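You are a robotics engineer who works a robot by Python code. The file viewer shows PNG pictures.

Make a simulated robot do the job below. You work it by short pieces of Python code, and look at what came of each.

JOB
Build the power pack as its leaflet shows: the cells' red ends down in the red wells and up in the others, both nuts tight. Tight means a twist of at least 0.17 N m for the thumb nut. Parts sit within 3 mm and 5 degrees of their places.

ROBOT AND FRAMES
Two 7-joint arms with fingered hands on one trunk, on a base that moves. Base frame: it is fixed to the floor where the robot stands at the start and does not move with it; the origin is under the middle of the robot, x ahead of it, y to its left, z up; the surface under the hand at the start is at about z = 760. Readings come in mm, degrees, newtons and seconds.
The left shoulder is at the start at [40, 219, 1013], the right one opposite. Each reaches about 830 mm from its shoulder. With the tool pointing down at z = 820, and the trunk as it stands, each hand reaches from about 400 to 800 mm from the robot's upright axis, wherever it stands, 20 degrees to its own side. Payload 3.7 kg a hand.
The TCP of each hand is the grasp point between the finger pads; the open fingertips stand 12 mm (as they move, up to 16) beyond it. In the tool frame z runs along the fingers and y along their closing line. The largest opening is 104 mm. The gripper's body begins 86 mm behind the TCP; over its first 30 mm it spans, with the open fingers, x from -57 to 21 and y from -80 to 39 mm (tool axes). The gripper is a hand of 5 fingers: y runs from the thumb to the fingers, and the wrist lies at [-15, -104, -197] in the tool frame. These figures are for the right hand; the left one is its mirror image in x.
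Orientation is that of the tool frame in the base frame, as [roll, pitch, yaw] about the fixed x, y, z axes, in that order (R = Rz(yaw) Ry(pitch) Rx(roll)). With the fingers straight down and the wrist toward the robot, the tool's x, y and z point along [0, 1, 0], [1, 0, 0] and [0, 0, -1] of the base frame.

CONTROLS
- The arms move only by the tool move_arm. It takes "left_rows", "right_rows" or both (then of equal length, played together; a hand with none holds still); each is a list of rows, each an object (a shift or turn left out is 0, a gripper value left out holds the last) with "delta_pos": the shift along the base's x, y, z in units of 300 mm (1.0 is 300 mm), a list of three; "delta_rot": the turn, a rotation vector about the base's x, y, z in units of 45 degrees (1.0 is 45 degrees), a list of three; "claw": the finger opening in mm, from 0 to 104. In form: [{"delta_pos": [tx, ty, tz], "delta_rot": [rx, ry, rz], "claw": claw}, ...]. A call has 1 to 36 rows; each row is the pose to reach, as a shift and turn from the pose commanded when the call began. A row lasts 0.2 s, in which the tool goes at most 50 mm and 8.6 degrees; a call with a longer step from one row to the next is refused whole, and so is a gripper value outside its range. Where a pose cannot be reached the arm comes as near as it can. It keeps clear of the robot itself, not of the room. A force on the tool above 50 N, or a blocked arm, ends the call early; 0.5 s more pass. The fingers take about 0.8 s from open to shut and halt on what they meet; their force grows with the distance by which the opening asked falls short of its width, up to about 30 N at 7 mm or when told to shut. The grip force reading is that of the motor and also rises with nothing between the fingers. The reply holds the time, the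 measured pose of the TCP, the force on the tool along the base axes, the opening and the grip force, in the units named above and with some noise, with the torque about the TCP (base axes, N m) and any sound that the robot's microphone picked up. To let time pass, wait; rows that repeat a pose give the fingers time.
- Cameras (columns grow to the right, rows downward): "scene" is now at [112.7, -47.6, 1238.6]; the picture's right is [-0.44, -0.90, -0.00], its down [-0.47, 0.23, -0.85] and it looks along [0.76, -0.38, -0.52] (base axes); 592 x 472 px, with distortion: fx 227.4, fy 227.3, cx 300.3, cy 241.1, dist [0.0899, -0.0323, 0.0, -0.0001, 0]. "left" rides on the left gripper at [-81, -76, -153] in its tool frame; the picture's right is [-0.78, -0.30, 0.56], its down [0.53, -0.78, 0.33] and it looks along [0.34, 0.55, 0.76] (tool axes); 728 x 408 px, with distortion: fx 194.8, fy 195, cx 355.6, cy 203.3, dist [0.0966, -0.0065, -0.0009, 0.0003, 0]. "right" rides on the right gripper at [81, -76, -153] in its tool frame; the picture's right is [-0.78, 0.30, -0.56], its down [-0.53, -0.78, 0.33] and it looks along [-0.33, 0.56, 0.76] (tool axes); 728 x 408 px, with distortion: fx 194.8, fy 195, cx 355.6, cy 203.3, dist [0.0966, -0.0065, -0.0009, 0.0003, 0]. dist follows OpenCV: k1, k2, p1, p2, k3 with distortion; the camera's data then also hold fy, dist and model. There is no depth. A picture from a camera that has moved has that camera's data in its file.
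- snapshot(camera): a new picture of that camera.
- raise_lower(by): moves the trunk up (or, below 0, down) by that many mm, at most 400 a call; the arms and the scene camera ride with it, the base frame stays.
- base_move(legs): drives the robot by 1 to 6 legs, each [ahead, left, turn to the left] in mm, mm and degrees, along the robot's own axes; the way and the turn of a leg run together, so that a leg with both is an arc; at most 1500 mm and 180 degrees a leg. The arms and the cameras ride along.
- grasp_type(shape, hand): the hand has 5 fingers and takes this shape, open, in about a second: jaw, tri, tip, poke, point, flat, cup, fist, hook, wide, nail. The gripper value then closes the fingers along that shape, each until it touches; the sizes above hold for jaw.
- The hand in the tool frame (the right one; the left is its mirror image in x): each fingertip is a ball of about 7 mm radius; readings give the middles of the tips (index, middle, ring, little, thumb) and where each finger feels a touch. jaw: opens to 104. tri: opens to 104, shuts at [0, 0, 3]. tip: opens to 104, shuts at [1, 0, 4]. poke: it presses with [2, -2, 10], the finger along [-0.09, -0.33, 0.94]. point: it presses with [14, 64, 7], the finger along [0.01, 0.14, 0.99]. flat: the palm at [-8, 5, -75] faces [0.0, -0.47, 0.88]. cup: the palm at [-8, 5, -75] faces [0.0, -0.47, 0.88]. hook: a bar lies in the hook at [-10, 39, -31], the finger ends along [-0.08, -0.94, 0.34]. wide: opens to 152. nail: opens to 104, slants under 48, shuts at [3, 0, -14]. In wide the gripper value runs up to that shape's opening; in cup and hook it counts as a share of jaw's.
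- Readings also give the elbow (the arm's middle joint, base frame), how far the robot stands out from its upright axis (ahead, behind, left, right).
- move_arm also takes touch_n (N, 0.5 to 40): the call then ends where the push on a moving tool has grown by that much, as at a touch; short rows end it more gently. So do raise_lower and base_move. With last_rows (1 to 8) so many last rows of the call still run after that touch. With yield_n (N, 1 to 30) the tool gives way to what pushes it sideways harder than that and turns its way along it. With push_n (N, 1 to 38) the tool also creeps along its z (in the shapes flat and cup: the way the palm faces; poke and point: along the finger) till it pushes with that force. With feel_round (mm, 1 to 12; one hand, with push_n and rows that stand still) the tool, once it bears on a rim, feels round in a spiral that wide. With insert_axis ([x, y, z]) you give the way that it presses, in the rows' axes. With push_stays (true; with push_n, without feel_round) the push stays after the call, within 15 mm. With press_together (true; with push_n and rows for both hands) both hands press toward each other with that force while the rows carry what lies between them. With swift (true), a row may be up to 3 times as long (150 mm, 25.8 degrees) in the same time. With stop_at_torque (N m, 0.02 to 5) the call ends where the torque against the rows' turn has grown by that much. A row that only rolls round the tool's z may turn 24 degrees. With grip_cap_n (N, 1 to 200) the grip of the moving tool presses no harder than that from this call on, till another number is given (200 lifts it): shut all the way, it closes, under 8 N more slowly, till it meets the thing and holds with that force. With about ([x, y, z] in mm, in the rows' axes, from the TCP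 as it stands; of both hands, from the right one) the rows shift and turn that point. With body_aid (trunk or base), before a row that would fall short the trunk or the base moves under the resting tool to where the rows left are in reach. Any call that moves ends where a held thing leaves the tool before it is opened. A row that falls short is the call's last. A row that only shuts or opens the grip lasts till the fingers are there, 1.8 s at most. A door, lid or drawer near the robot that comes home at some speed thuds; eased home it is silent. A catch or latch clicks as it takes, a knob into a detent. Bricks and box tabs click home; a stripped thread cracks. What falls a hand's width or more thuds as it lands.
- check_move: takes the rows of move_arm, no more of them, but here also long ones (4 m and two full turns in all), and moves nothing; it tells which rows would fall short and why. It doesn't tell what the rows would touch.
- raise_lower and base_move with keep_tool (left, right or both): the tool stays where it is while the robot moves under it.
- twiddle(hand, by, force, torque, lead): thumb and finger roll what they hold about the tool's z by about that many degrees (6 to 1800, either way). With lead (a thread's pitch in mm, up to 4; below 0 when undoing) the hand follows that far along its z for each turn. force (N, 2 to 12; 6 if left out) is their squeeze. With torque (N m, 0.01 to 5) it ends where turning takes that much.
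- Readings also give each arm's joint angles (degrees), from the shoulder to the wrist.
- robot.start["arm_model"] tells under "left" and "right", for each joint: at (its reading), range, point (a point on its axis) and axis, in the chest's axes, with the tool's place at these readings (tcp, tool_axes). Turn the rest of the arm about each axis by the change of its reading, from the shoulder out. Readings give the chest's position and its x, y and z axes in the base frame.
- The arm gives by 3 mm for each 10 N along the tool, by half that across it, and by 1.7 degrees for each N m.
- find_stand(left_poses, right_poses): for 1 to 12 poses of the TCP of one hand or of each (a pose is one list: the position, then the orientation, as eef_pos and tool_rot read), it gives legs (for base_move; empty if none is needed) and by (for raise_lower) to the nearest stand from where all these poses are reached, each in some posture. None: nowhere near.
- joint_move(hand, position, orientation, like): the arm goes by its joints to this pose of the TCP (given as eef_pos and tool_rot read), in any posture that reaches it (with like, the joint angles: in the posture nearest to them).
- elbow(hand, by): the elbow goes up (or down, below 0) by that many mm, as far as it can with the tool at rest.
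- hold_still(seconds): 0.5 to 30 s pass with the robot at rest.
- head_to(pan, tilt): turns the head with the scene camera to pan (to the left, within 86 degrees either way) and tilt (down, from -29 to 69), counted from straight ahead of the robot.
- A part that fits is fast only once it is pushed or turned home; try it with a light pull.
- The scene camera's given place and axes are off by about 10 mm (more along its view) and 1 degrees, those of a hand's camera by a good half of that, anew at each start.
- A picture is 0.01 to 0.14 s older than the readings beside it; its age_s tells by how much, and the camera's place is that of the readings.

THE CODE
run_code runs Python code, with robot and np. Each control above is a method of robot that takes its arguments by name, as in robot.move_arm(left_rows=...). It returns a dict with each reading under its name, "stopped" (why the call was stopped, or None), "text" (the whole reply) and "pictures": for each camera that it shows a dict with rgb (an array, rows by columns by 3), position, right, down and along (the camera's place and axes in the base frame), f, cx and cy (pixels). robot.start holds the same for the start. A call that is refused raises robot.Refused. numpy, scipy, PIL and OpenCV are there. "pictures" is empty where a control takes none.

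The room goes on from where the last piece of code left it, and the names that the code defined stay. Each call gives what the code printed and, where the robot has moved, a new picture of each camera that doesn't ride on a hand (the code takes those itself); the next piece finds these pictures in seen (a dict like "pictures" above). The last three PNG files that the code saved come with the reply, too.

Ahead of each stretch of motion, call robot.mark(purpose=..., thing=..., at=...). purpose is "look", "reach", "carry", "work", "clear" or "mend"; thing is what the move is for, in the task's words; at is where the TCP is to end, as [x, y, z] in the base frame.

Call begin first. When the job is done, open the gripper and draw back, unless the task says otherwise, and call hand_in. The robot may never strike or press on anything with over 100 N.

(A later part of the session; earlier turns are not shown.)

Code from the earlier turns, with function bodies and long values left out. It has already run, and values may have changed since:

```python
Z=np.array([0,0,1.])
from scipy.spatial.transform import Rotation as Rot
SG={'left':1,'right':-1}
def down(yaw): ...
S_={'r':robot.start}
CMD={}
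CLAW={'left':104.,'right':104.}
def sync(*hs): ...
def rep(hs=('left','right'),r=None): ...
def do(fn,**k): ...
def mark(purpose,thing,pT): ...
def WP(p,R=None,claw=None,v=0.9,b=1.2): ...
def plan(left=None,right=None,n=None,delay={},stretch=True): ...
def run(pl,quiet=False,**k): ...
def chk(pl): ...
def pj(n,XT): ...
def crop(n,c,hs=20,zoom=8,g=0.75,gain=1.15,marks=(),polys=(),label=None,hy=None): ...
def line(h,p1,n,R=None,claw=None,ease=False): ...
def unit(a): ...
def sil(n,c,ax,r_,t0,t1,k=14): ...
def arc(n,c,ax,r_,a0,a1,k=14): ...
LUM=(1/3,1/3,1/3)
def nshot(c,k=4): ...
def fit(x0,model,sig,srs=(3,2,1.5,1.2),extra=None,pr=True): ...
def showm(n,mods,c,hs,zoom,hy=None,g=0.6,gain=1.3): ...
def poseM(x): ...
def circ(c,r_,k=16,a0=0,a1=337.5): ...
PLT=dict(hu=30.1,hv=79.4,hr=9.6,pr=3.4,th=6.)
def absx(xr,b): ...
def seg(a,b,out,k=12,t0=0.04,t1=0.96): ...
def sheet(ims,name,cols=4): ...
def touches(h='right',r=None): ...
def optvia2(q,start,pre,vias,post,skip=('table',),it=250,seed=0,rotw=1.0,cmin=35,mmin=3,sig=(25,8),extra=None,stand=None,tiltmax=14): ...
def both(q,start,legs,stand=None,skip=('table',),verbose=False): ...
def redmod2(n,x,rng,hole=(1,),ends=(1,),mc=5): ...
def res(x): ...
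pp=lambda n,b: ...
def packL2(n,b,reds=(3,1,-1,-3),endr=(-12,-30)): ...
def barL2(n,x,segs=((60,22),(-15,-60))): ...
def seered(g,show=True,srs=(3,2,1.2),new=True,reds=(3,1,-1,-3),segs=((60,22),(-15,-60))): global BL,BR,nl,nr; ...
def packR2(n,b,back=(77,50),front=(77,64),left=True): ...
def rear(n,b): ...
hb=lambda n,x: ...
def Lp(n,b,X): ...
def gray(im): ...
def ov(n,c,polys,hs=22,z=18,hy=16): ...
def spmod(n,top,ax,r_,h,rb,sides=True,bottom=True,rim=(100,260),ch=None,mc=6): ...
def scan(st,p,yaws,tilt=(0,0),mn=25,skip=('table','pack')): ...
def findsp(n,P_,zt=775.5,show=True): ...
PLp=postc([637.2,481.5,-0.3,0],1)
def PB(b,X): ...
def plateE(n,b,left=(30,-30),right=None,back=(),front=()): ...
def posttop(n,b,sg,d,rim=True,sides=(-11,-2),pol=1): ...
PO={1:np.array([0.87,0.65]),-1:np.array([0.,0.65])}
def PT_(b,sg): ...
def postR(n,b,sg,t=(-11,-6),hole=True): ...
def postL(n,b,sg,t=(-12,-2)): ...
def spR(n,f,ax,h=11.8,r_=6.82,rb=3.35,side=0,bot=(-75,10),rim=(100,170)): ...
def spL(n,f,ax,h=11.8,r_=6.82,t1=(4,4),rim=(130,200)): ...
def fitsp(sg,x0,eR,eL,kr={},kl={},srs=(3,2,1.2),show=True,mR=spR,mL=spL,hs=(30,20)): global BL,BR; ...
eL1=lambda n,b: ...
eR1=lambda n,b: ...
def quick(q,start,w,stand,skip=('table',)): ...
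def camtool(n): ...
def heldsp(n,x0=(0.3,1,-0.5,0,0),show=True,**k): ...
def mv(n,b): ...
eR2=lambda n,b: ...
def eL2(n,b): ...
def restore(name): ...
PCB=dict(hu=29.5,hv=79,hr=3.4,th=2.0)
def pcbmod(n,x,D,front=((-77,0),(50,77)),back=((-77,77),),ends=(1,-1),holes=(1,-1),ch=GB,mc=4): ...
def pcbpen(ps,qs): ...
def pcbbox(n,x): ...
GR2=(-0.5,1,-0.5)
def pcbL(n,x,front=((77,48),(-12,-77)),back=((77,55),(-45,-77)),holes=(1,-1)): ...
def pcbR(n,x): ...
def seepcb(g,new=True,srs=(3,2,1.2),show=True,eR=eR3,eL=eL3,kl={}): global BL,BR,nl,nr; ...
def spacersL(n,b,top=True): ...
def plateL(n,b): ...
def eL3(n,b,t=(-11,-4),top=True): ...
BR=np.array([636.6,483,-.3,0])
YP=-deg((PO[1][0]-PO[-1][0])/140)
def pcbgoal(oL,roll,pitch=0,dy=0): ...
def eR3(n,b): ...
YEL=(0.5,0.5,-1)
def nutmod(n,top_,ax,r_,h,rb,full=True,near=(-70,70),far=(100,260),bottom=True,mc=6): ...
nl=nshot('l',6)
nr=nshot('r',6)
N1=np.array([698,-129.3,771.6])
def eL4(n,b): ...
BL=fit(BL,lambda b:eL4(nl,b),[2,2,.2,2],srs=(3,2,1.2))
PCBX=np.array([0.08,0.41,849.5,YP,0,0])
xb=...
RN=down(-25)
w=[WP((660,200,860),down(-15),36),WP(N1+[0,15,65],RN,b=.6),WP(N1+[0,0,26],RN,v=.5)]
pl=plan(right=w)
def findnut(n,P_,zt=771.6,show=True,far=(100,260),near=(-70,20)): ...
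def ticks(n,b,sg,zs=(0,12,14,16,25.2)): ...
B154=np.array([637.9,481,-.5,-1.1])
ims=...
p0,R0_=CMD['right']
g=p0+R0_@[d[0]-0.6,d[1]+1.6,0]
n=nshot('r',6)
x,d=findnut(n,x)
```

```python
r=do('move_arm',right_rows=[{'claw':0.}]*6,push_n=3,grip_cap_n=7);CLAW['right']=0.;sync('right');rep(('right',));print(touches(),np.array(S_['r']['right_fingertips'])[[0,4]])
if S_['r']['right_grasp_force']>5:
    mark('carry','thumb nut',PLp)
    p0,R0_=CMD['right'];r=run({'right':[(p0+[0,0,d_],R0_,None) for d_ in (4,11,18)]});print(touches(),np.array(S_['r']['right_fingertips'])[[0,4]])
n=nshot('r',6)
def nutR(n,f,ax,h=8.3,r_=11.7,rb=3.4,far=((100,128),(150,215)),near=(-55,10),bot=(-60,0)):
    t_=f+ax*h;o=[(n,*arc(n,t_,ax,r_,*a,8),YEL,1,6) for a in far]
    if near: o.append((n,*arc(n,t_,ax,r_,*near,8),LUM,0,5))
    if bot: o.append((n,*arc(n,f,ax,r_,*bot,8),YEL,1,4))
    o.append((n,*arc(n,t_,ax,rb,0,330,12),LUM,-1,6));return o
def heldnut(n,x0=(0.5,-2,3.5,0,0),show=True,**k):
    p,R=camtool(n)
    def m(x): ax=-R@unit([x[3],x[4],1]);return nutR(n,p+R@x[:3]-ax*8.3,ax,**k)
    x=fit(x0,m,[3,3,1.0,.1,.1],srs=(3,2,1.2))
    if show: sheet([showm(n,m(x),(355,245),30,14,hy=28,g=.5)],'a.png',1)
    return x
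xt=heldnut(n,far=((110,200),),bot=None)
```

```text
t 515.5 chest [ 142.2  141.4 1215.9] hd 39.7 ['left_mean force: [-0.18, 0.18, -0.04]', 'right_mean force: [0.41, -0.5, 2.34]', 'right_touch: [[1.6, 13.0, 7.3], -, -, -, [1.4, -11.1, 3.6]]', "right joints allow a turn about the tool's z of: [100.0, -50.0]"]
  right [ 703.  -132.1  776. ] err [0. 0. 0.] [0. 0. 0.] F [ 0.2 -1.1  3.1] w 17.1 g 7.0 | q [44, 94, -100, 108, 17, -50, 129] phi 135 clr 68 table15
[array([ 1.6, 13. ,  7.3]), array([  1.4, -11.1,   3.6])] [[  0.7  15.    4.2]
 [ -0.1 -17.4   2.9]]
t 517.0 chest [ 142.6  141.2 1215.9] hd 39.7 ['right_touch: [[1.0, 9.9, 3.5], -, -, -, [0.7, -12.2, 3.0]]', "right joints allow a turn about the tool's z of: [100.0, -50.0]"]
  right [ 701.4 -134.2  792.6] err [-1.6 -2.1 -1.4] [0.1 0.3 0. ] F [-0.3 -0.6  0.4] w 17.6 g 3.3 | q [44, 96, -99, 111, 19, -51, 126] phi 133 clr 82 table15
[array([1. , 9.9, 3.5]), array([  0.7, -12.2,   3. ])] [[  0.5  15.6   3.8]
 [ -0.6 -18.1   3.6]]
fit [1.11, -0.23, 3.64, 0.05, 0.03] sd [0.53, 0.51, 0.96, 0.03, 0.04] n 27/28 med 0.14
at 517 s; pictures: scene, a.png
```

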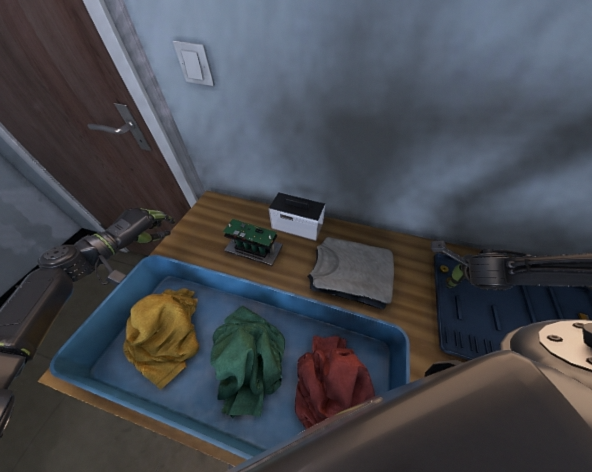

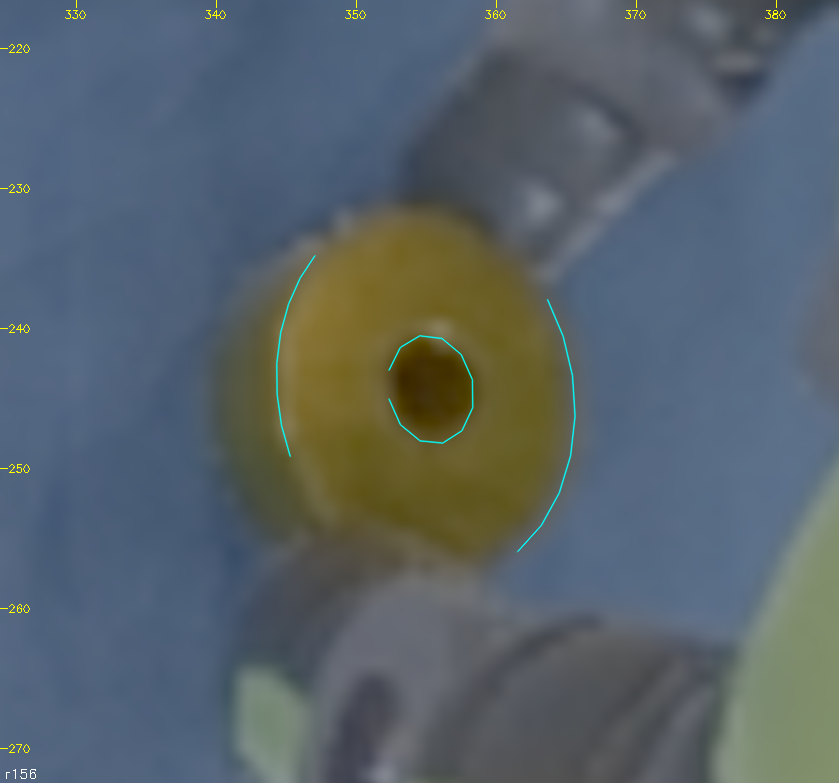

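```python
q0=np.array(S_['r']['right_joint angles']);p0,R0_=CMD['right'];RL=down(55)
PLp=PT_([636.3,482.6,-0.5,0],1);pt=PLp+[0,0,8.3+6]-RL@xt[:3];print(pt)
w=[WP((690,-60,822),down(-20),v=.6,b=.6),WP((655,260,830),down(12),v=.8),WP((637,370,893),down(28),v=.8,b=.6),WP(pt+[0,-12,14],RL,v=.7,b=.3),WP(pt,RL,v=.3)]
both(q0,CMD['right'],[('go',w)]);pl=plan(right=w);chk(pl);print([a[0].round().tolist() for a in pl['right'] if 300<a[0][1]<460])
r=run(pl);print(touches())
nr=nshot('r',6);nl=nshot('l',6);xt=heldnut(nr,xt,show=False,far=((110,200),),bot=None)
sheet([crop(nr,pj(nr,PLp)[0],60,8,hy=55,g=0.55),crop(nl,pj(nl,PLp)[0],40,12,hy=37,g=0.55)],'a.png',2)
```

```text
[638.8 552.8 878.6]
go       sim right 21 rows: clr 67 pack15 @20 lim 21@5 err 0.1 dq 10 end [73, 9, -87, 58, 50, -52, 44] phi 82
go       sim right 21 rows: clr 67 pack15 @20 lim 15@5 err 0.1 dq 10 end [73, 9, -87, 58, 50, -52, 44] phi 82
21 rows; every row is in reach
[[647.0, 311.0, 859.0], [641.0, 344.0, 878.0], [638.0, 380.0, 891.0], [637.0, 415.0, 893.0], [638.0, 449.0, 893.0]]
t 522.3 chest [ 143.1  144.2 1215.7] hd 39.7 ['right_touch: [[1.6, 11.0, 3.9], -, -, -, [2.1, -10.9, 3.9]]', "right joints allow a turn about the tool's z of: [60.0, -50.0]"]
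  right [638.3 552.1 877.5] err [-0.6 -0.7 -1.1] [-0.   0.1 -0.1] F [ 0.3 -0.4 -0.4] w 16.0 g 3.3 | q [73, 10, -86, 58, 50, -53, 44] phi 81 clr 66 pack15
[array([ 1.6, 11. ,  3.9]), array([  2.1, -10.9,   3.9])]
fit [2.19, 0.09, 3.74, 0.02, -0.02] sd [0.53, 0.5, 0.96, 0.03, 0.04] n 26/28 med 0.12
at 522 s; pictures: scene, a.png
```

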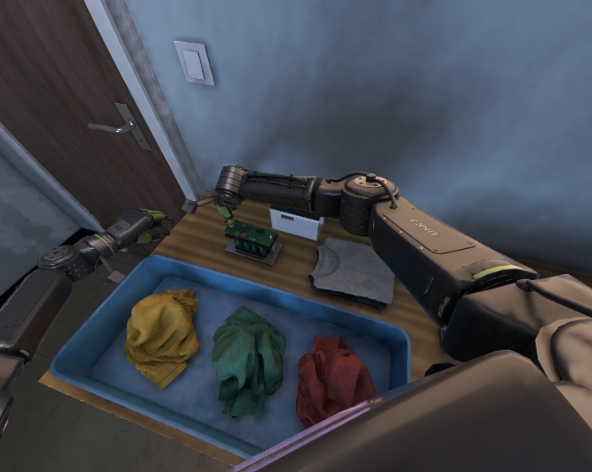

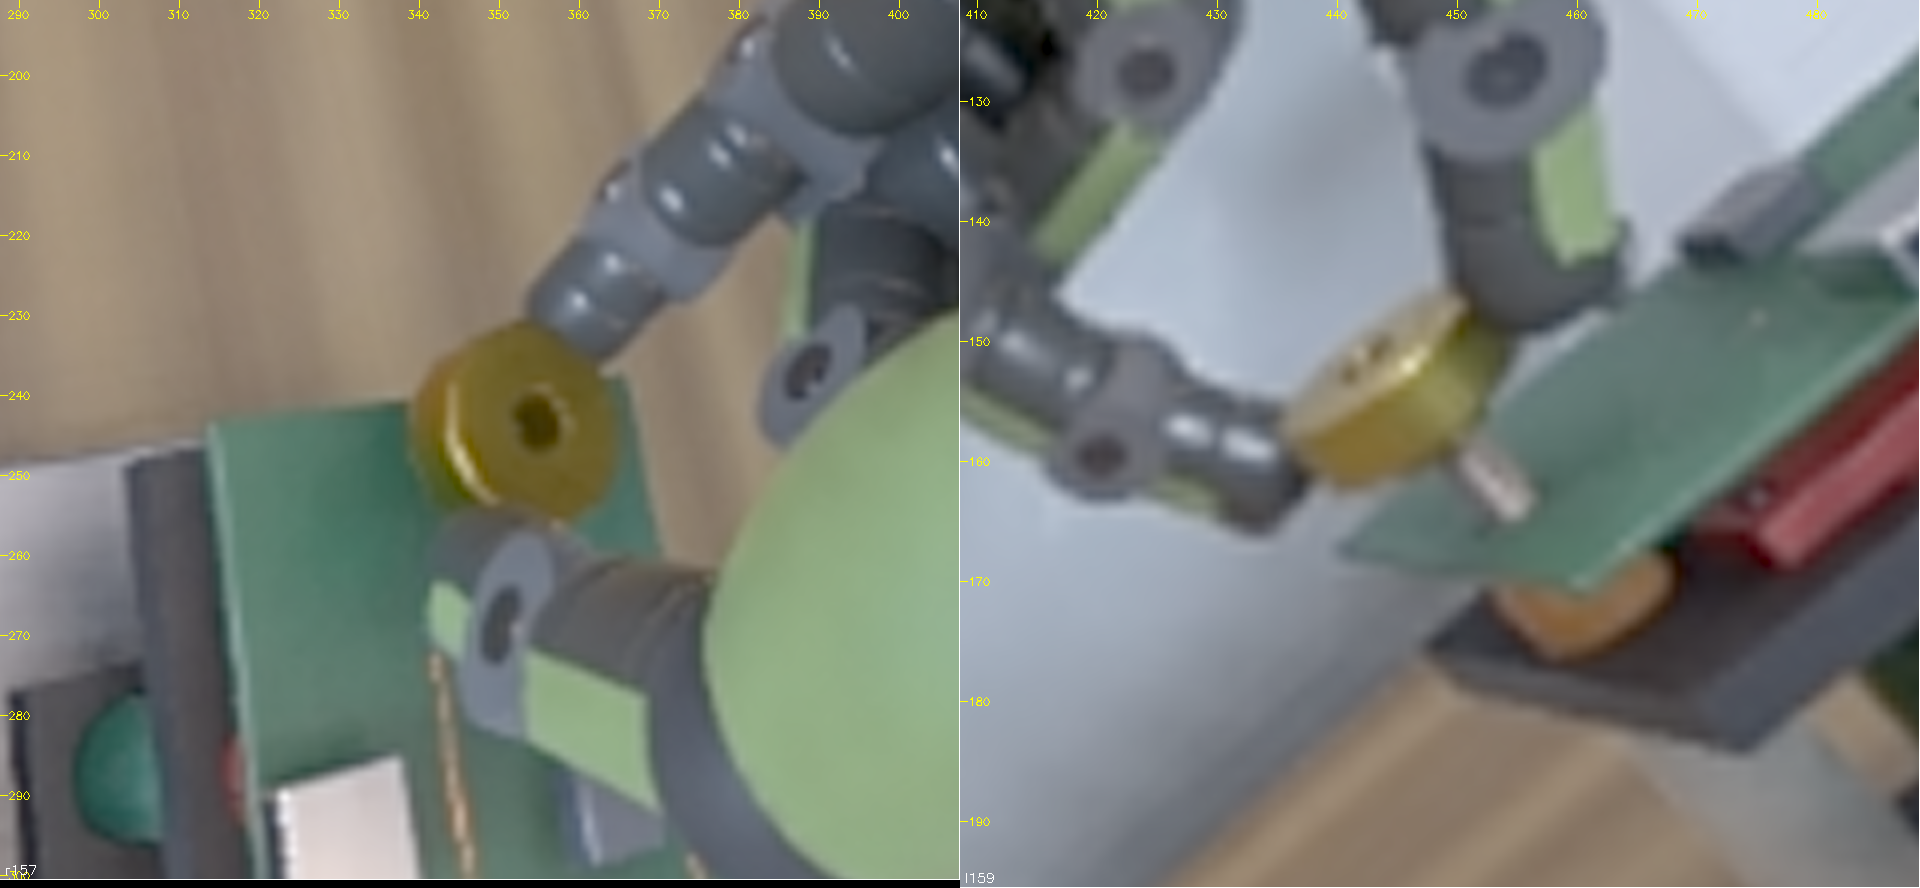

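```python
import inspect
print(nr,nl,BR,BL,PO,xt)
sheet([crop(nr,pj(nr,PT_(BR,1))[0],75,6,g=.6,gain=1.1),crop(nl,pj(nl,PT_(BL,1))[0],32,14,g=.6,gain=1.1)],'a.png',2)
```

```text
r157 l159 [636.  482.4  -0.7   0. ] [637.4 481.9  -0.8  -0.4] {1: array([0.9, 0.7]), -1: array([-0.7,  0.2])} [ 2.2  0.1  3.7  0.  -0. ]
at 522 s; pictures: a.png
```

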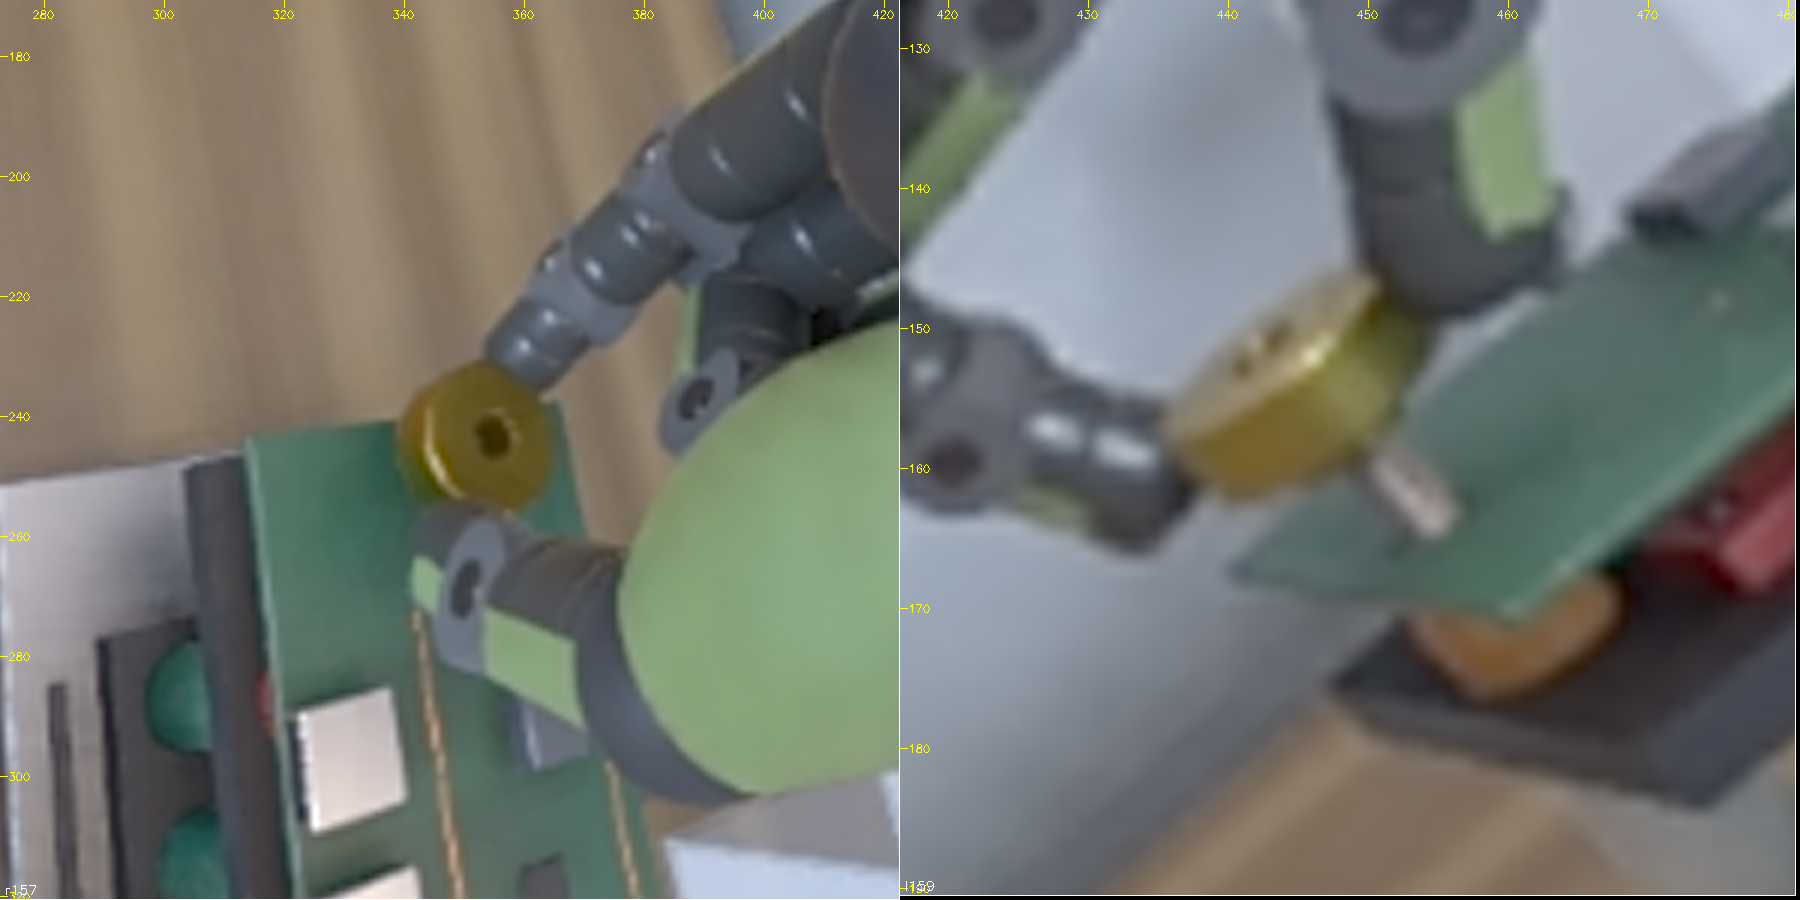

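```python
print(PCB,PCBX,YP,PLT)
def nutL(n,f,ax,h=8.3,r_=11.7,far=(150,250),bot=(-75,60),near=(-60,30)):
    t_=f+ax*h;o=[(n,*arc(n,t_,ax,r_,*far,12),YEL,1,4),(n,*arc(n,f,ax,r_,*bot,14),YEL,1,4)]
    if near: o.append((n,*arc(n,t_,ax,r_,*near,10),LUM,1,5))
    return o
p,R=camtool(nr);f0=p+R@xt[:3]-Z*8.3;print(f0,PT_(BR,1),PT_(BL,1))
M=nutL(nl,f0,Z)+eL4(nl,BL)+nutR(nr,f0,Z)+plateE(nr,BR,left=(-10,-30),front=((10,70),))
sheet([showm(nr,M,pj(nr,PT_(BR,1))[0]+[-10,20],60,7,g=.6,gain=1.1),showm(nl,M,pj(nl,PT_(BL,1))[0],32,14,g=.6,gain=1.1)],'a.png',2)
```

```text
{'hu': 29.85, 'hv': 78.9, 'hr': 3.5, 'th': 2.0} [  0.1   0.4 849.5  -0.6   0.    0. ] -0.6450939822201717 {'hu': 30.1, 'hv': 79.4, 'hr': 9.6, 'pr': 3.4, 'th': 8.0}
[636.2 553.6 865.1] [637.8 553.1 860.7] [639.2 552.5 860.3]
at 522 s; pictures: a.png
```

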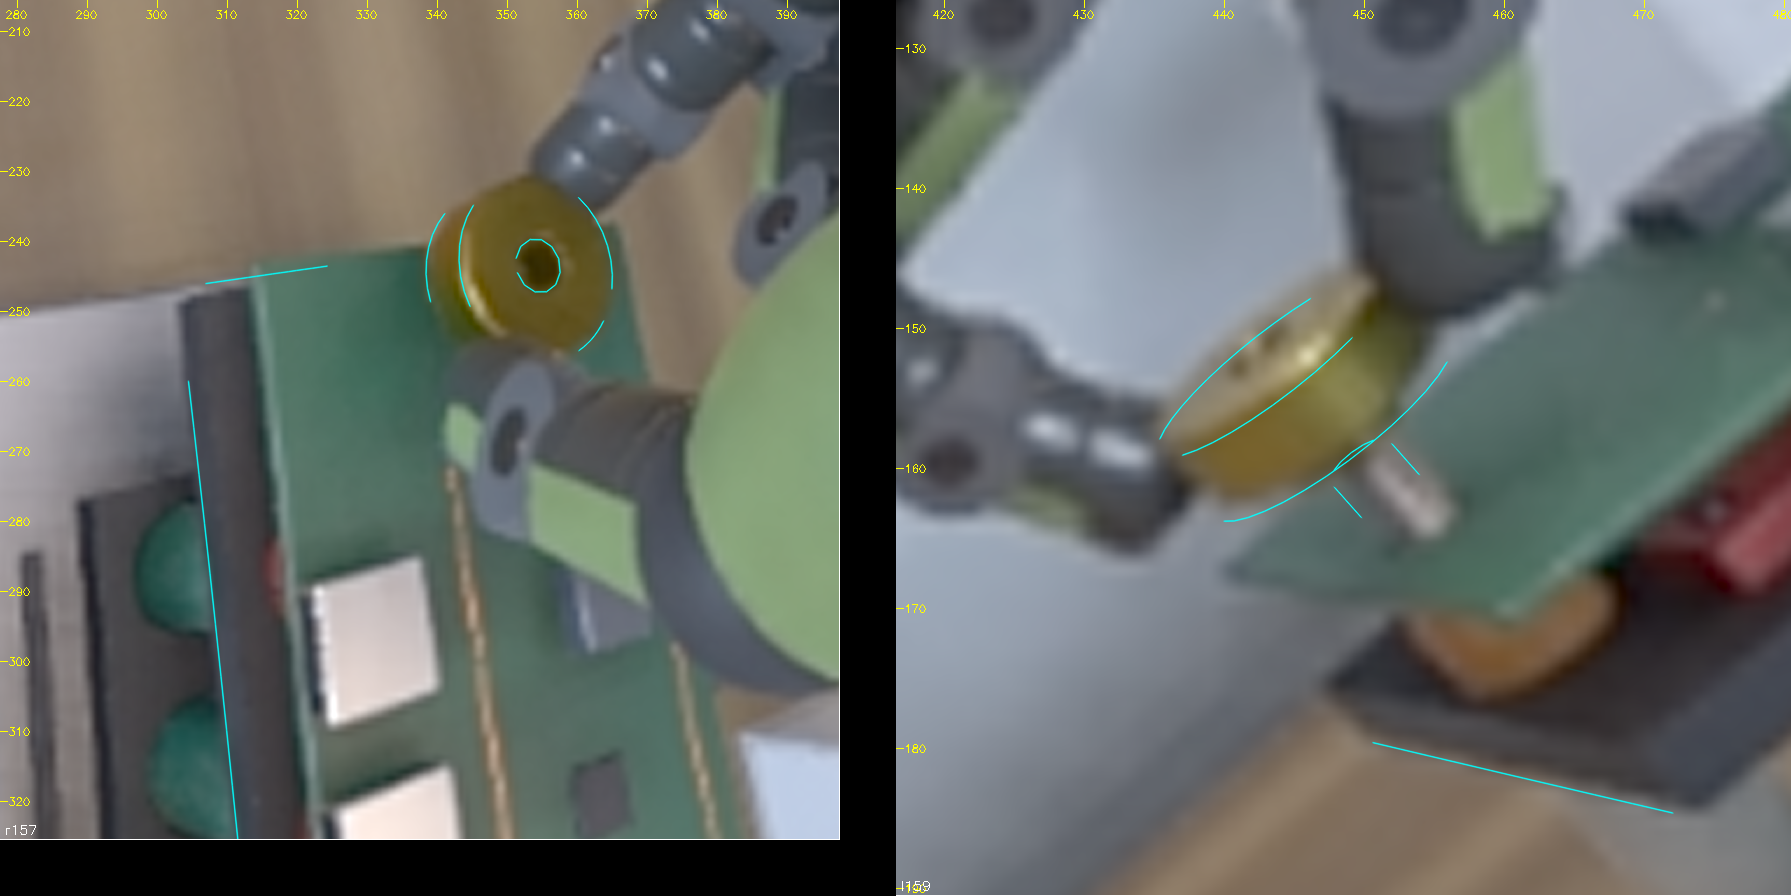

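```python
def eRn(n,b): return plateE(n,b,left=(-22,-30),front=((0,72),))
def eLn(n,b): return plateL(n,b)+[(n,X,Xo,LUM,-1,15) for X,Xo in sil(n,PT_(b,-1),Z,2.9,-7,-2,10)]+[(n,*arc(n,PT_(b,-1),Z,2.3,120,240,8),LUM,-1,15)]+[(n,X,Xo,LUM,0,8) for X,Xo in sil(n,PT_(b,1),Z,2.9,-7,-2,8)]
def pcbRn(n,x): return pcbmod(n,x,PCB,front=((10,77),),back=((30,58),),ends=(),holes=(),ch=GR2)+pcbend(n,x)
def pcbend(n,x,a=(-29,-4),s=1):
    c,R=poseM(x);T=lambda X:c+X@R.T;S=seg([a[1],s*PCB['hv'],0],[a[0],s*PCB['hv'],0],[0,s,0],12);return [(n,T(S[0]),T(S[1]),GR2,1,4)]
BR=fit(BR,lambda b:eRn(nr,b),[3,3,.2,1],srs=(4,2.5,1.2));BL=fit(BL,lambda b:eLn(nl,b),[2,2,.2,2],srs=(3,2,1.2))
g=np.array(PCBX);g[2]=850.3
def m(y):
    ax=unit([y[3],y[4],1]);bR,bL,gp=y[5:9],y[9:13],y[13:19]
    return nutR(nr,PT_(bR,1)+y[:3],ax)+eRn(nr,bR)+pcbRn(nr,absx(gp,bR))+nutL(nl,PT_(bL,1)+y[:3],ax)+eLn(nl,bL)+pcbL(nl,absx(gp,bL),back=((-45,-77),))
y=fit(np.r_[0,1,5,0,0,BR,BL,g],m,[4,4,4,.05,.05,3,3,.2,2,1,1,.2,1,.5,.5,1,.3,1,1],srs=(3,2,1.2))
M=m(y)
sheet([showm(nr,M,pj(nr,PT_(BR,1))[0]+[-10,20],60,7,g=.6,gain=1.1),showm(nl,M,pj(nl,PT_(BL,1))[0],32,14,g=.6,gain=1.1)],'a.png',2)
```

```text
fit [635.57, 481.12, -0.65, -0.03] sd [0.47, 0.19, 0.19, 0.99] n 21/26 med 0.14
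fit [637.88, 481.12, -0.78, -0.85] sd [0.5, 0.35, 0.18, 0.29] n 56/92 med 0.1
fit [-1.43, 1.3, 6.3, -0.0, 0.02, 636.87, 481.59, -0.61, -3.06, 638.1, 480.81, -0.68, -1.11, 0.07, 0.68, 850.97, -0.86, 0.82, -0.31] sd [0.53, 0.28, 0.3, 0.01, 0.02, 0.51, 0.19, 0.18, 1.11, 0.43, 0.26, 0.16, 0.24, 0.29, 0.2, 0.25, 0.21, 0.13, 0.31] n 234/302 med 0.13
at 522 s; pictures: a.png
```

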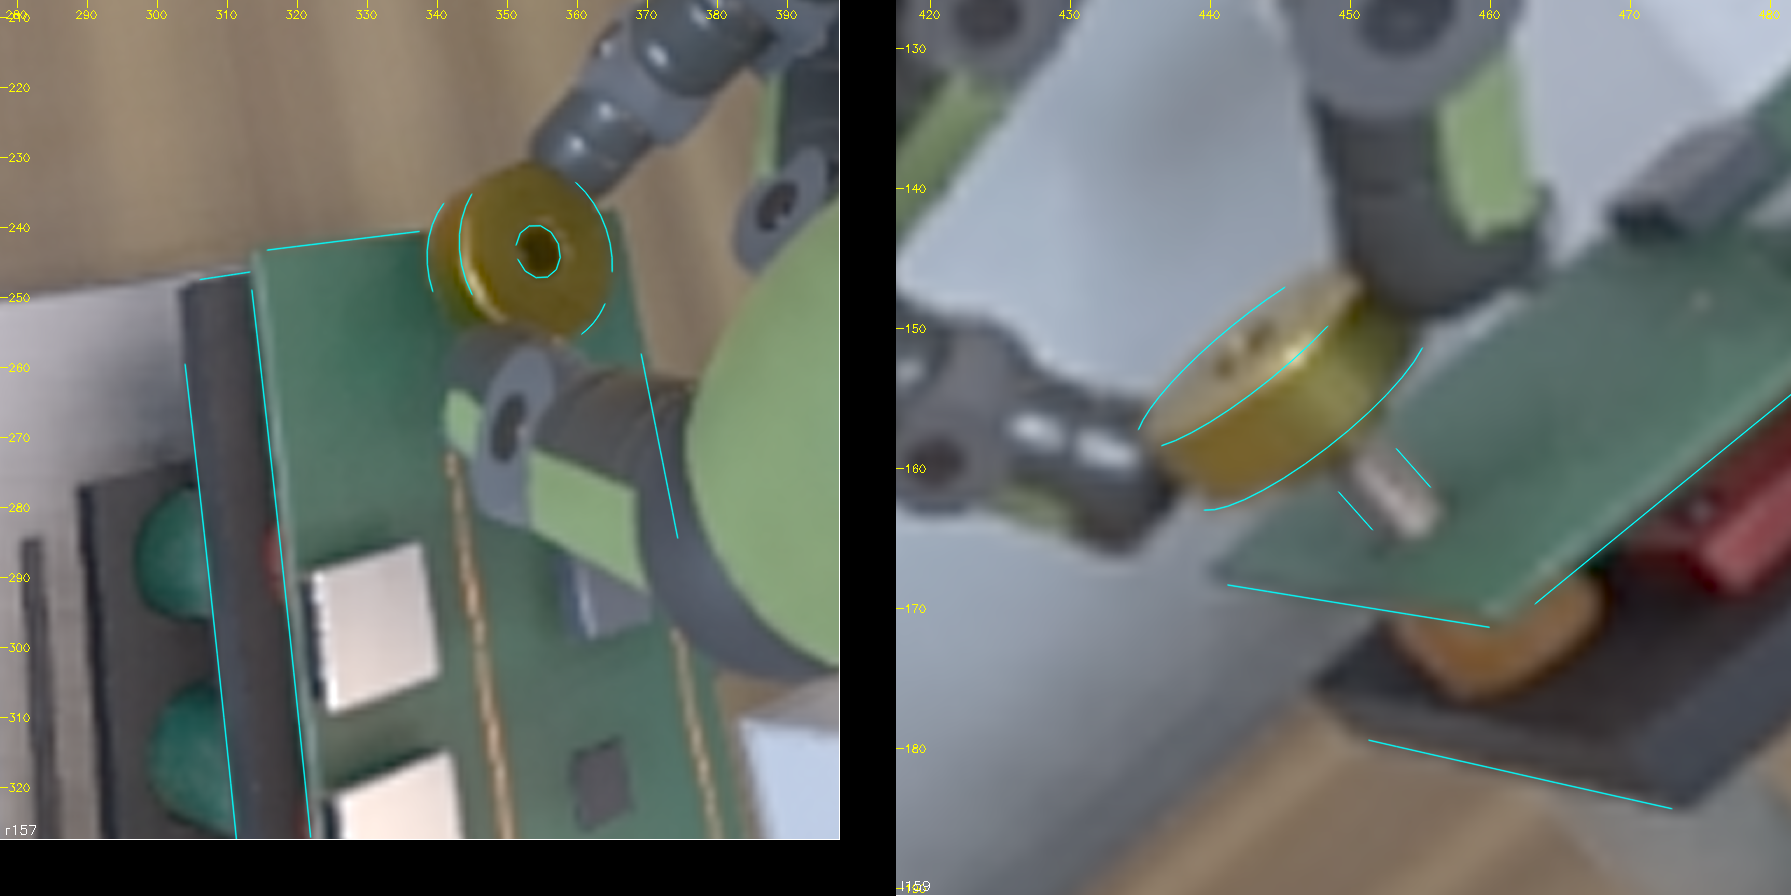

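```python
YN=y.copy()
p0,R0=CMD['right']
r=run(line('right',p0+[1.5,-1.3,-3.6],2,ease=True))
nr=nshot('r',6);nl=nshot('l',6)
def fitnut(sg,x0,show=True,kr={},kl={},mod=None):
    global BR,BL,YN
    BR=fit(BR,lambda b:eRn(nr,b),[3,3,.2,1],srs=(4,2.5,1.2),pr=False);BL=fit(BL,lambda b:eLn(nl,b),[2,2,.2,2],srs=(3,2,1.2),pr=False)
    def m(y):
        ax=unit([y[3],y[4],1]);bR,bL,gp=y[5:9],y[9:13],y[13:19]
        return nutR(nr,PT_(bR,sg)+y[:3],ax,**kr)+eRn(nr,bR)+pcbRn(nr,absx(gp,bR))+nutL(nl,PT_(bL,sg)+y[:3],ax,**kl)+eLn(nl,bL)+pcbL(nl,absx(gp,bL),back=((-45,-77),))
    y=fit(np.r_[x0,BR,BL,YN[13:19]],m,[4,4,4,.05,.05,3,3,.2,2,1,1,.2,1,.3,.3,.5,.2,.5,.5],srs=(3,2,1.2));M=m(y);YN=y
    if show: sheet([showm(nr,M,pj(nr,PT_(BR,sg))[0]+[-5,5],45,10,g=.6,gain=1.1),showm(nl,M,pj(nl,PT_(BL,sg))[0],25,18,g=.6,gain=1.1)],'a.png',2)
    return y[:5]
fitnut(1,[0,0,2.7,0,0])
```

```text
t 523.0 chest [ 143.1  144.2 1215.7] hd 39.7 ['right_touch: [[1.4, 11.0, 3.4], -, -, -, [1.6, -11.2, 3.8]]', "right joints allow a turn about the tool's z of: [60.0, -50.0]"]
Traceback (most recent call last):
  File "code16", line 77, in run
    if not quiet: rep(tuple(pl.keys()))
                  ~~~^^^^^^^^^^^^^^^^^^
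  File "code16", line 18, in rep
    p,R=meas(h,r);q=r[h+'_joint angles'];c=clear(h,q,C,Rch)
                                           ~~~~~^^^^^^^^^^^
  File "code10", line 16, in clear
    p,R,S,E,W=fk(h,q);pts,rr=armpts(h,S,E,W,p,R);pts=C+pts@Rch.T
              ~~^^^^^
  File "code9", line 14, in fk
    R=R4@Rz(g*q[4])@Ry(-q[5])@Rz(g*q[6])@R0[h]
                                         ~~^^^
IndexError: only integers, slices (`:`), ellipsis (`...`), numpy.newaxis (`None`) and integer or boolean arrays are valid indices
at 523 s; pictures: scene
```

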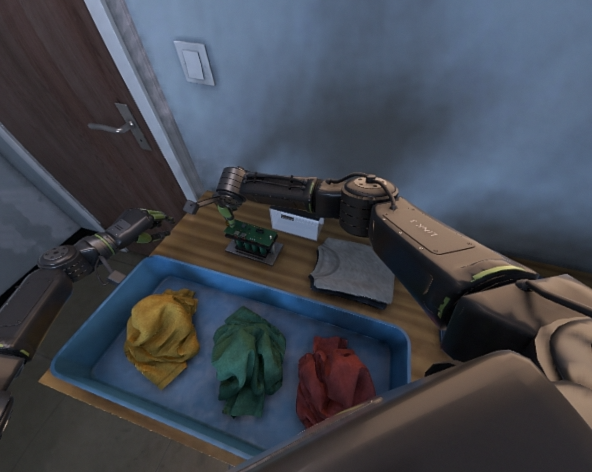

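```python
R0={h:Rot.from_matrix(np.array([[0,.798,-.602],[1,0,0],[0,-.602,-.798]])).as_matrix() for h in SG}
rep(('right',))
nr=nshot('r',6);nl=nshot('l',6)
def fitnut(sg,x0,show=True,kr={},kl={},mod=None):
    global BR,BL,YN
    BR=fit(BR,lambda b:eRn(nr,b),[3,3,.2,1],srs=(4,2.5,1.2),pr=False);BL=fit(BL,lambda b:eLn(nl,b),[2,2,.2,2],srs=(3,2,1.2),pr=False)
    def m(y):
        ax=unit([y[3],y[4],1]);bR,bL,gp=y[5:9],y[9:13],y[13:19]
        return nutR(nr,PT_(bR,sg)+y[:3],ax,**kr)+eRn(nr,bR)+pcbRn(nr,absx(gp,bR))+nutL(nl,PT_(bL,sg)+y[:3],ax,**kl)+eLn(nl,bL)+pcbL(nl,absx(gp,bL),back=((-45,-77),))
    y=fit(np.r_[x0,BR,BL,YN[13:19]],m,[4,4,4,.05,.05,3,3,.2,2,1,1,.2,1,.3,.3,.5,.2,.5,.5],srs=(3,2,1.2));M=m(y);YN=y
    if show: sheet([showm(nr,M,pj(nr,PT_(BR,sg))[0]+[-5,5],45,10,g=.6,gain=1.1),showm(nl,M,pj(nl,PT_(BL,sg))[0],25,18,g=.6,gain=1.1)],'a.png',2)
    return y[:5]
fitnut(1,[0,0,2.7,0,0])
```

```text
t 523.0 chest [ 143.1  144.2 1215.7] hd 39.7 ['right_touch: [[1.4, 11.0, 3.4], -, -, -, [1.6, -11.2, 3.8]]', "right joints allow a turn about the tool's z of: [60.0, -50.0]"]
  right [638.5 551.8 873.7] err [-1.8  0.3 -1.3] [-0.1  0.2 -0.1] F [-0.4 -1.  -0.2] w 16.0 g 2.7 | q [72, 10, -86, 58, 49, -52, 44] phi 81 clr 62 pack15
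fit [0.12, 0.05, 2.72, -0.01, 0.03, 637.38, 481.63, -0.58, -2.85, 638.13, 480.78, -0.66, -1.11, 0.08, 0.53, 850.99, -0.85, 0.83, -0.32] sd [0.49, 0.27, 0.29, 0.01, 0.02, 0.48, 0.19, 0.18, 1.06, 0.43, 0.26, 0.16, 0.23, 0.22, 0.17, 0.21, 0.16, 0.12, 0.26] n 238/302 med 0.1
at 523 s; pictures: a.png
```

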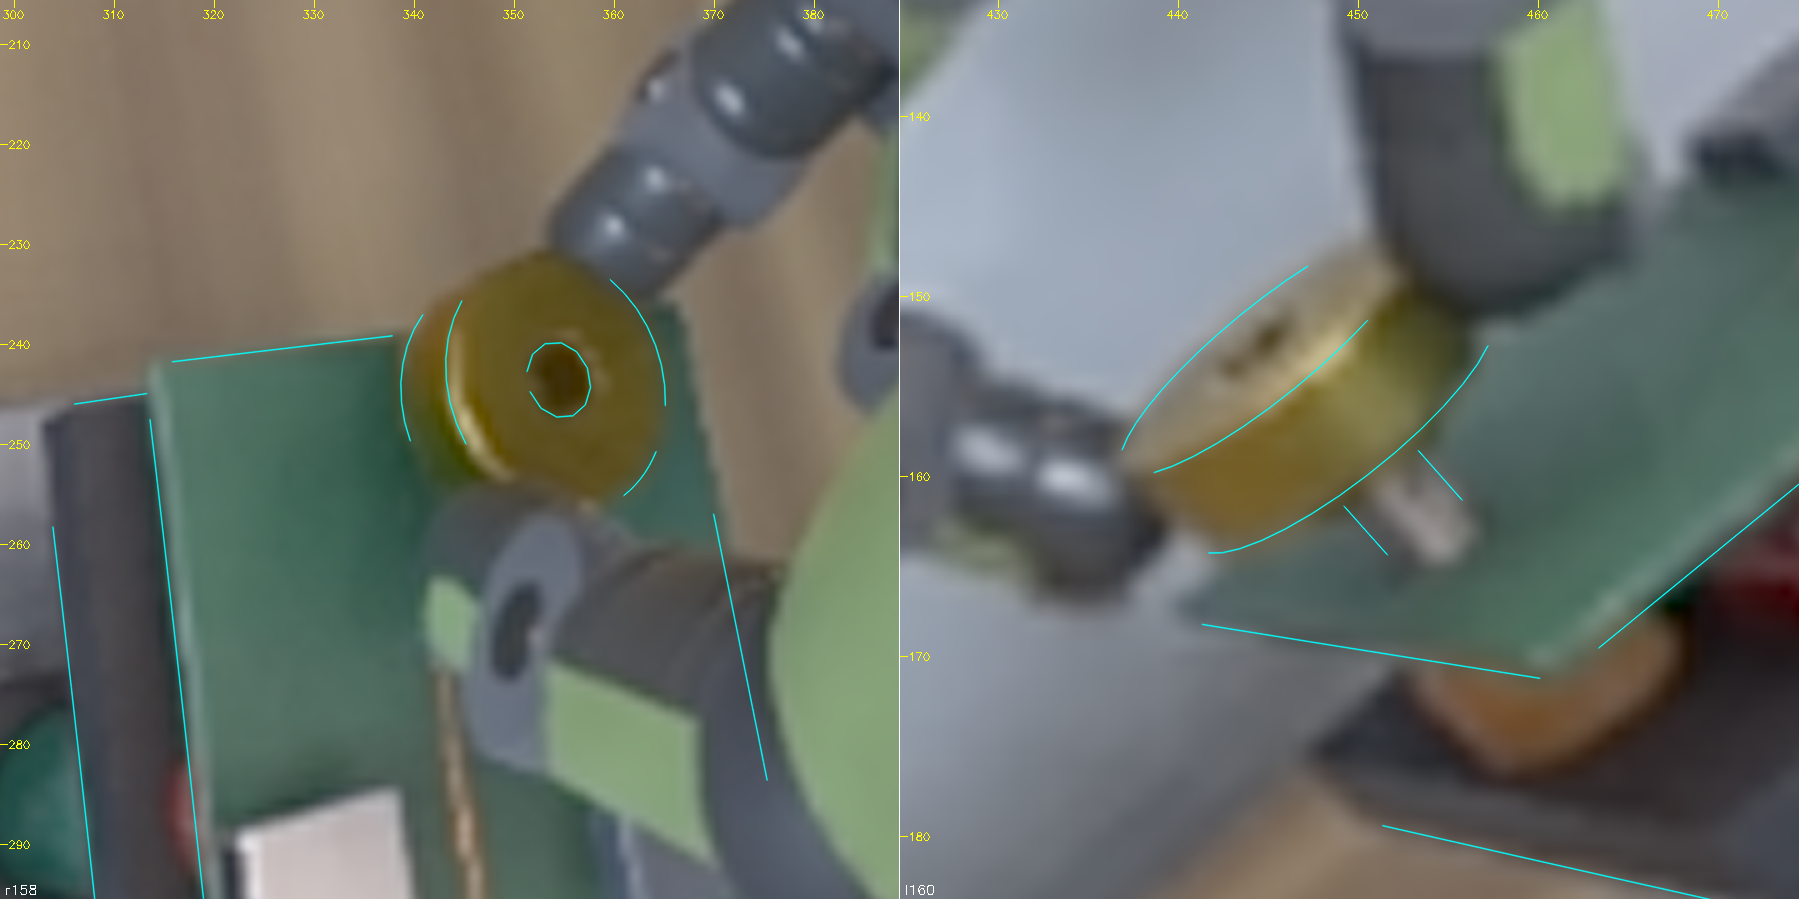

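```python
pa,Ra=CMD['right']
mark('carry','left thumb nut',pa+[0,0,-5])
r=run(line('right',pa+[0,0,-8],8),touch_n=2.0)
nr=nshot('r',6);nl=nshot('l',6)
print(camtool(nr)[0],camtool('r158')[0])
fitnut(1,[0,0,camtool(nr)[0][2]-camtool('r158')[0][2]+2.7,0,0])
```

```text
t 524.9 chest [ 142.8  144.1 1215.8] hd 39.7 ['right_touch: [[1.2, 11.3, 4.8], -, -, -, [0.9, -10.8, 3.1]]', "right joints allow a turn about the tool's z of: [60.0, -50.0]"]
  right [640.4 551.5 867.7] err [0.1 0.  0.7] [-0.   0.1 -0.1] F [-0.8 -0.   1.5] w 15.6 g 3.3 | q [72, 9, -86, 57, 49, -52, 44] phi 81 clr 55 pack15
[639.2 550.4 868. ] [639.6 551.1 874.2]
fit [1.2, -0.65, -4.01, -0.02, -0.01, 636.89, 481.38, -0.61, -2.73, 638.38, 480.71, -0.63, -1.22, 0.15, 0.36, 850.93, -0.85, 0.85, -0.35] sd [0.5, 0.25, 0.29, 0.01, 0.02, 0.5, 0.19, 0.18, 1.03, 0.43, 0.29, 0.16, 0.24, 0.23, 0.18, 0.22, 0.17, 0.12, 0.28] n 233/302 med 0.12
at 525 s; pictures: scene, a.png
```

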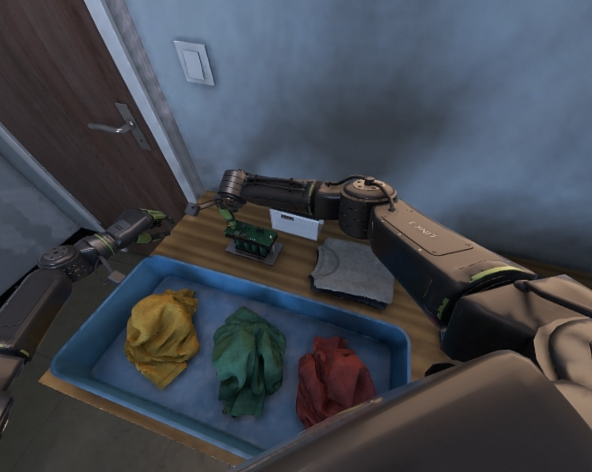

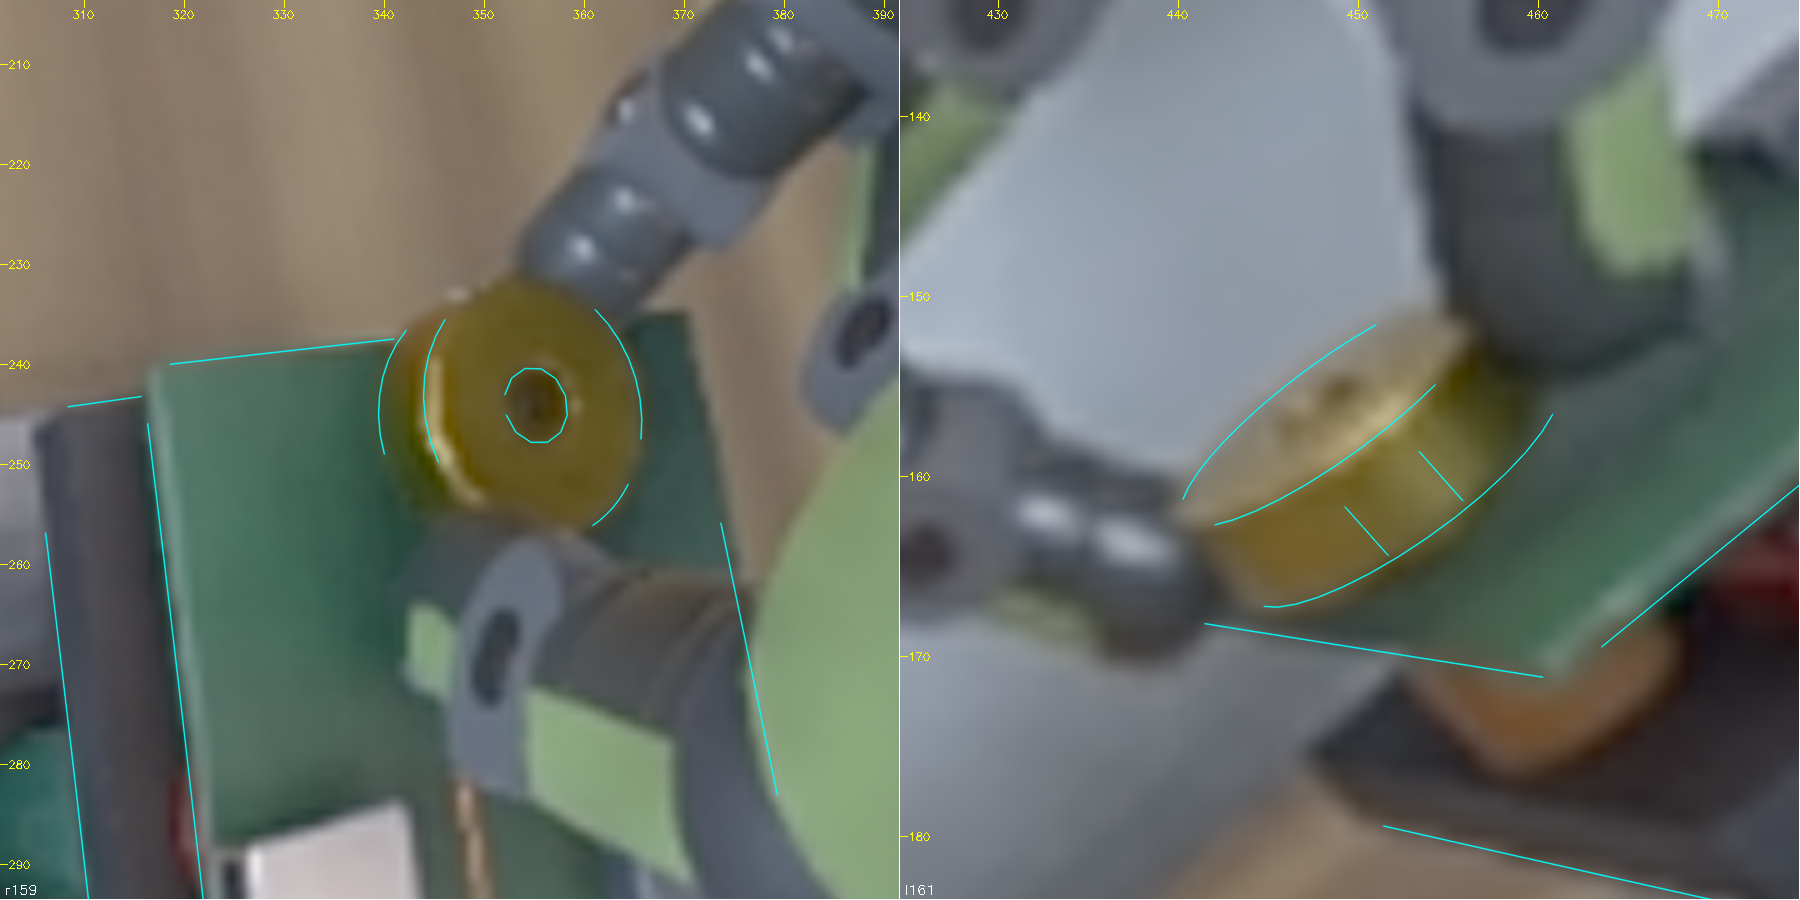

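```python
mark('work','left thumb nut',CMD['right'][0]+[0,0,-8])
t0_=S_['r']['time_s']
r=do('twiddle',hand='right',by=360,force=6,torque=0.22,lead=2.5)
print(r['text'])
sync('right');rep(('right',))
nr=nshot('r',6);nl=nshot('l',6)
def eLn(n,b): return plateL(n,b)+[(n,X,Xo,LUM,-1,15) for X,Xo in sil(n,PT_(b,-1),Z,2.9,-7,-2,10)]+[(n,*arc(n,PT_(b,-1),Z,2.3,120,240,8),LUM,-1,15)]
print(camtool(nr)[0])
fitnut(1,[0,0,-6,0,0])
```

```text
time_s: 545.4
left_eef_pos: [787.0, 397.1, 889.8]
left_tool_rot: [138.3, -6.6, 52.9]
left_force: [0.0, 0.6, -0.4]
left_ft_torque: [-0.02, -0.02, -0.05]
left_width: 19.3
left_grasp_force: 0.0
left_shape: tip
left_fingertips: [[0.5, 18.0, 4.6], [8.7, -3.9, -47.2], [25.0, -7.3, -54.6], [37.5, -7.5, -62.1], [0.5, -18.2, 3.3]]
left_joint angles: [45.9, 30.3, -45.1, 52.6, 133.6, -39.5, -98.0]
left_elbow: [334.3, 487.5, 1030.5]
right_eef_pos: [812.4, 231.7, 864.1]
right_tool_rot: [-179.8, 0.0, 120.1]
right_force: [0.1, 0.3, 0.7]
right_ft_torque: [-0.04, 0.01, 0.02]
right_width: 22.2
right_grasp_force: 0.1
right_shape: tip
right_fingertips: [[5.2, 19.9, 4.8], [-7.7, -3.1, -46.8], [-25.0, -6.1, -54.7], [-35.8, -7.1, -60.7], [-4.5, -20.4, 2.8]]
right_joint angles: [71.3, 9.1, -86.1, 56.9, 48.8, -51.2, 44.1]
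right_elbow: [580.2, -84.2, 1116.3]
trunk travel left (down, up): [-453.0, 18.0]
robot x, y, heading: [183.4, 68.5, 14.9]
stands out: [698.0, 302.0, 443.0, 318.0]
chest position: [190.3, 71.0, 1215.8]
chest axes: [[0.9663, 0.2572, -0.0036], [-0.2572, 0.9664, -0.0011], [0.0032, 0.0019, 1.0]]
head pan, tilt: [-22.0, 51.9]
fingers rolled: 362.0
strokes: 10
t 545.4 chest [ 143.   144.3 1215.8] hd 39.7 ['fingers rolled: 362.0', 'strokes: 10']
  right [640.3 551.1 864.1] err [0. 0. 0.] [0. 0. 0.] F [-0.   0.3  0.7] w 22.2 g 0.1 | q [71, 9, -86, 57, 49, -51, 44] phi 81 clr 52 pack15
[639.3 551.4 863.8]
fit [0.9, -0.77, -4.98, -0.02, -0.0, 636.45, 482.87, -0.59, -3.41, 638.04, 480.94, -0.59, -1.13, 0.03, 0.26, 849.82, -0.8, -0.03, -0.54] sd [0.49, 0.27, 0.29, 0.01, 0.02, 0.5, 0.2, 0.18, 1.03, 0.43, 0.29, 0.16, 0.24, 0.23, 0.18, 0.22, 0.17, 0.13, 0.27] n 227/286 med 0.13
at 545 s; pictures: scene, a.png
```

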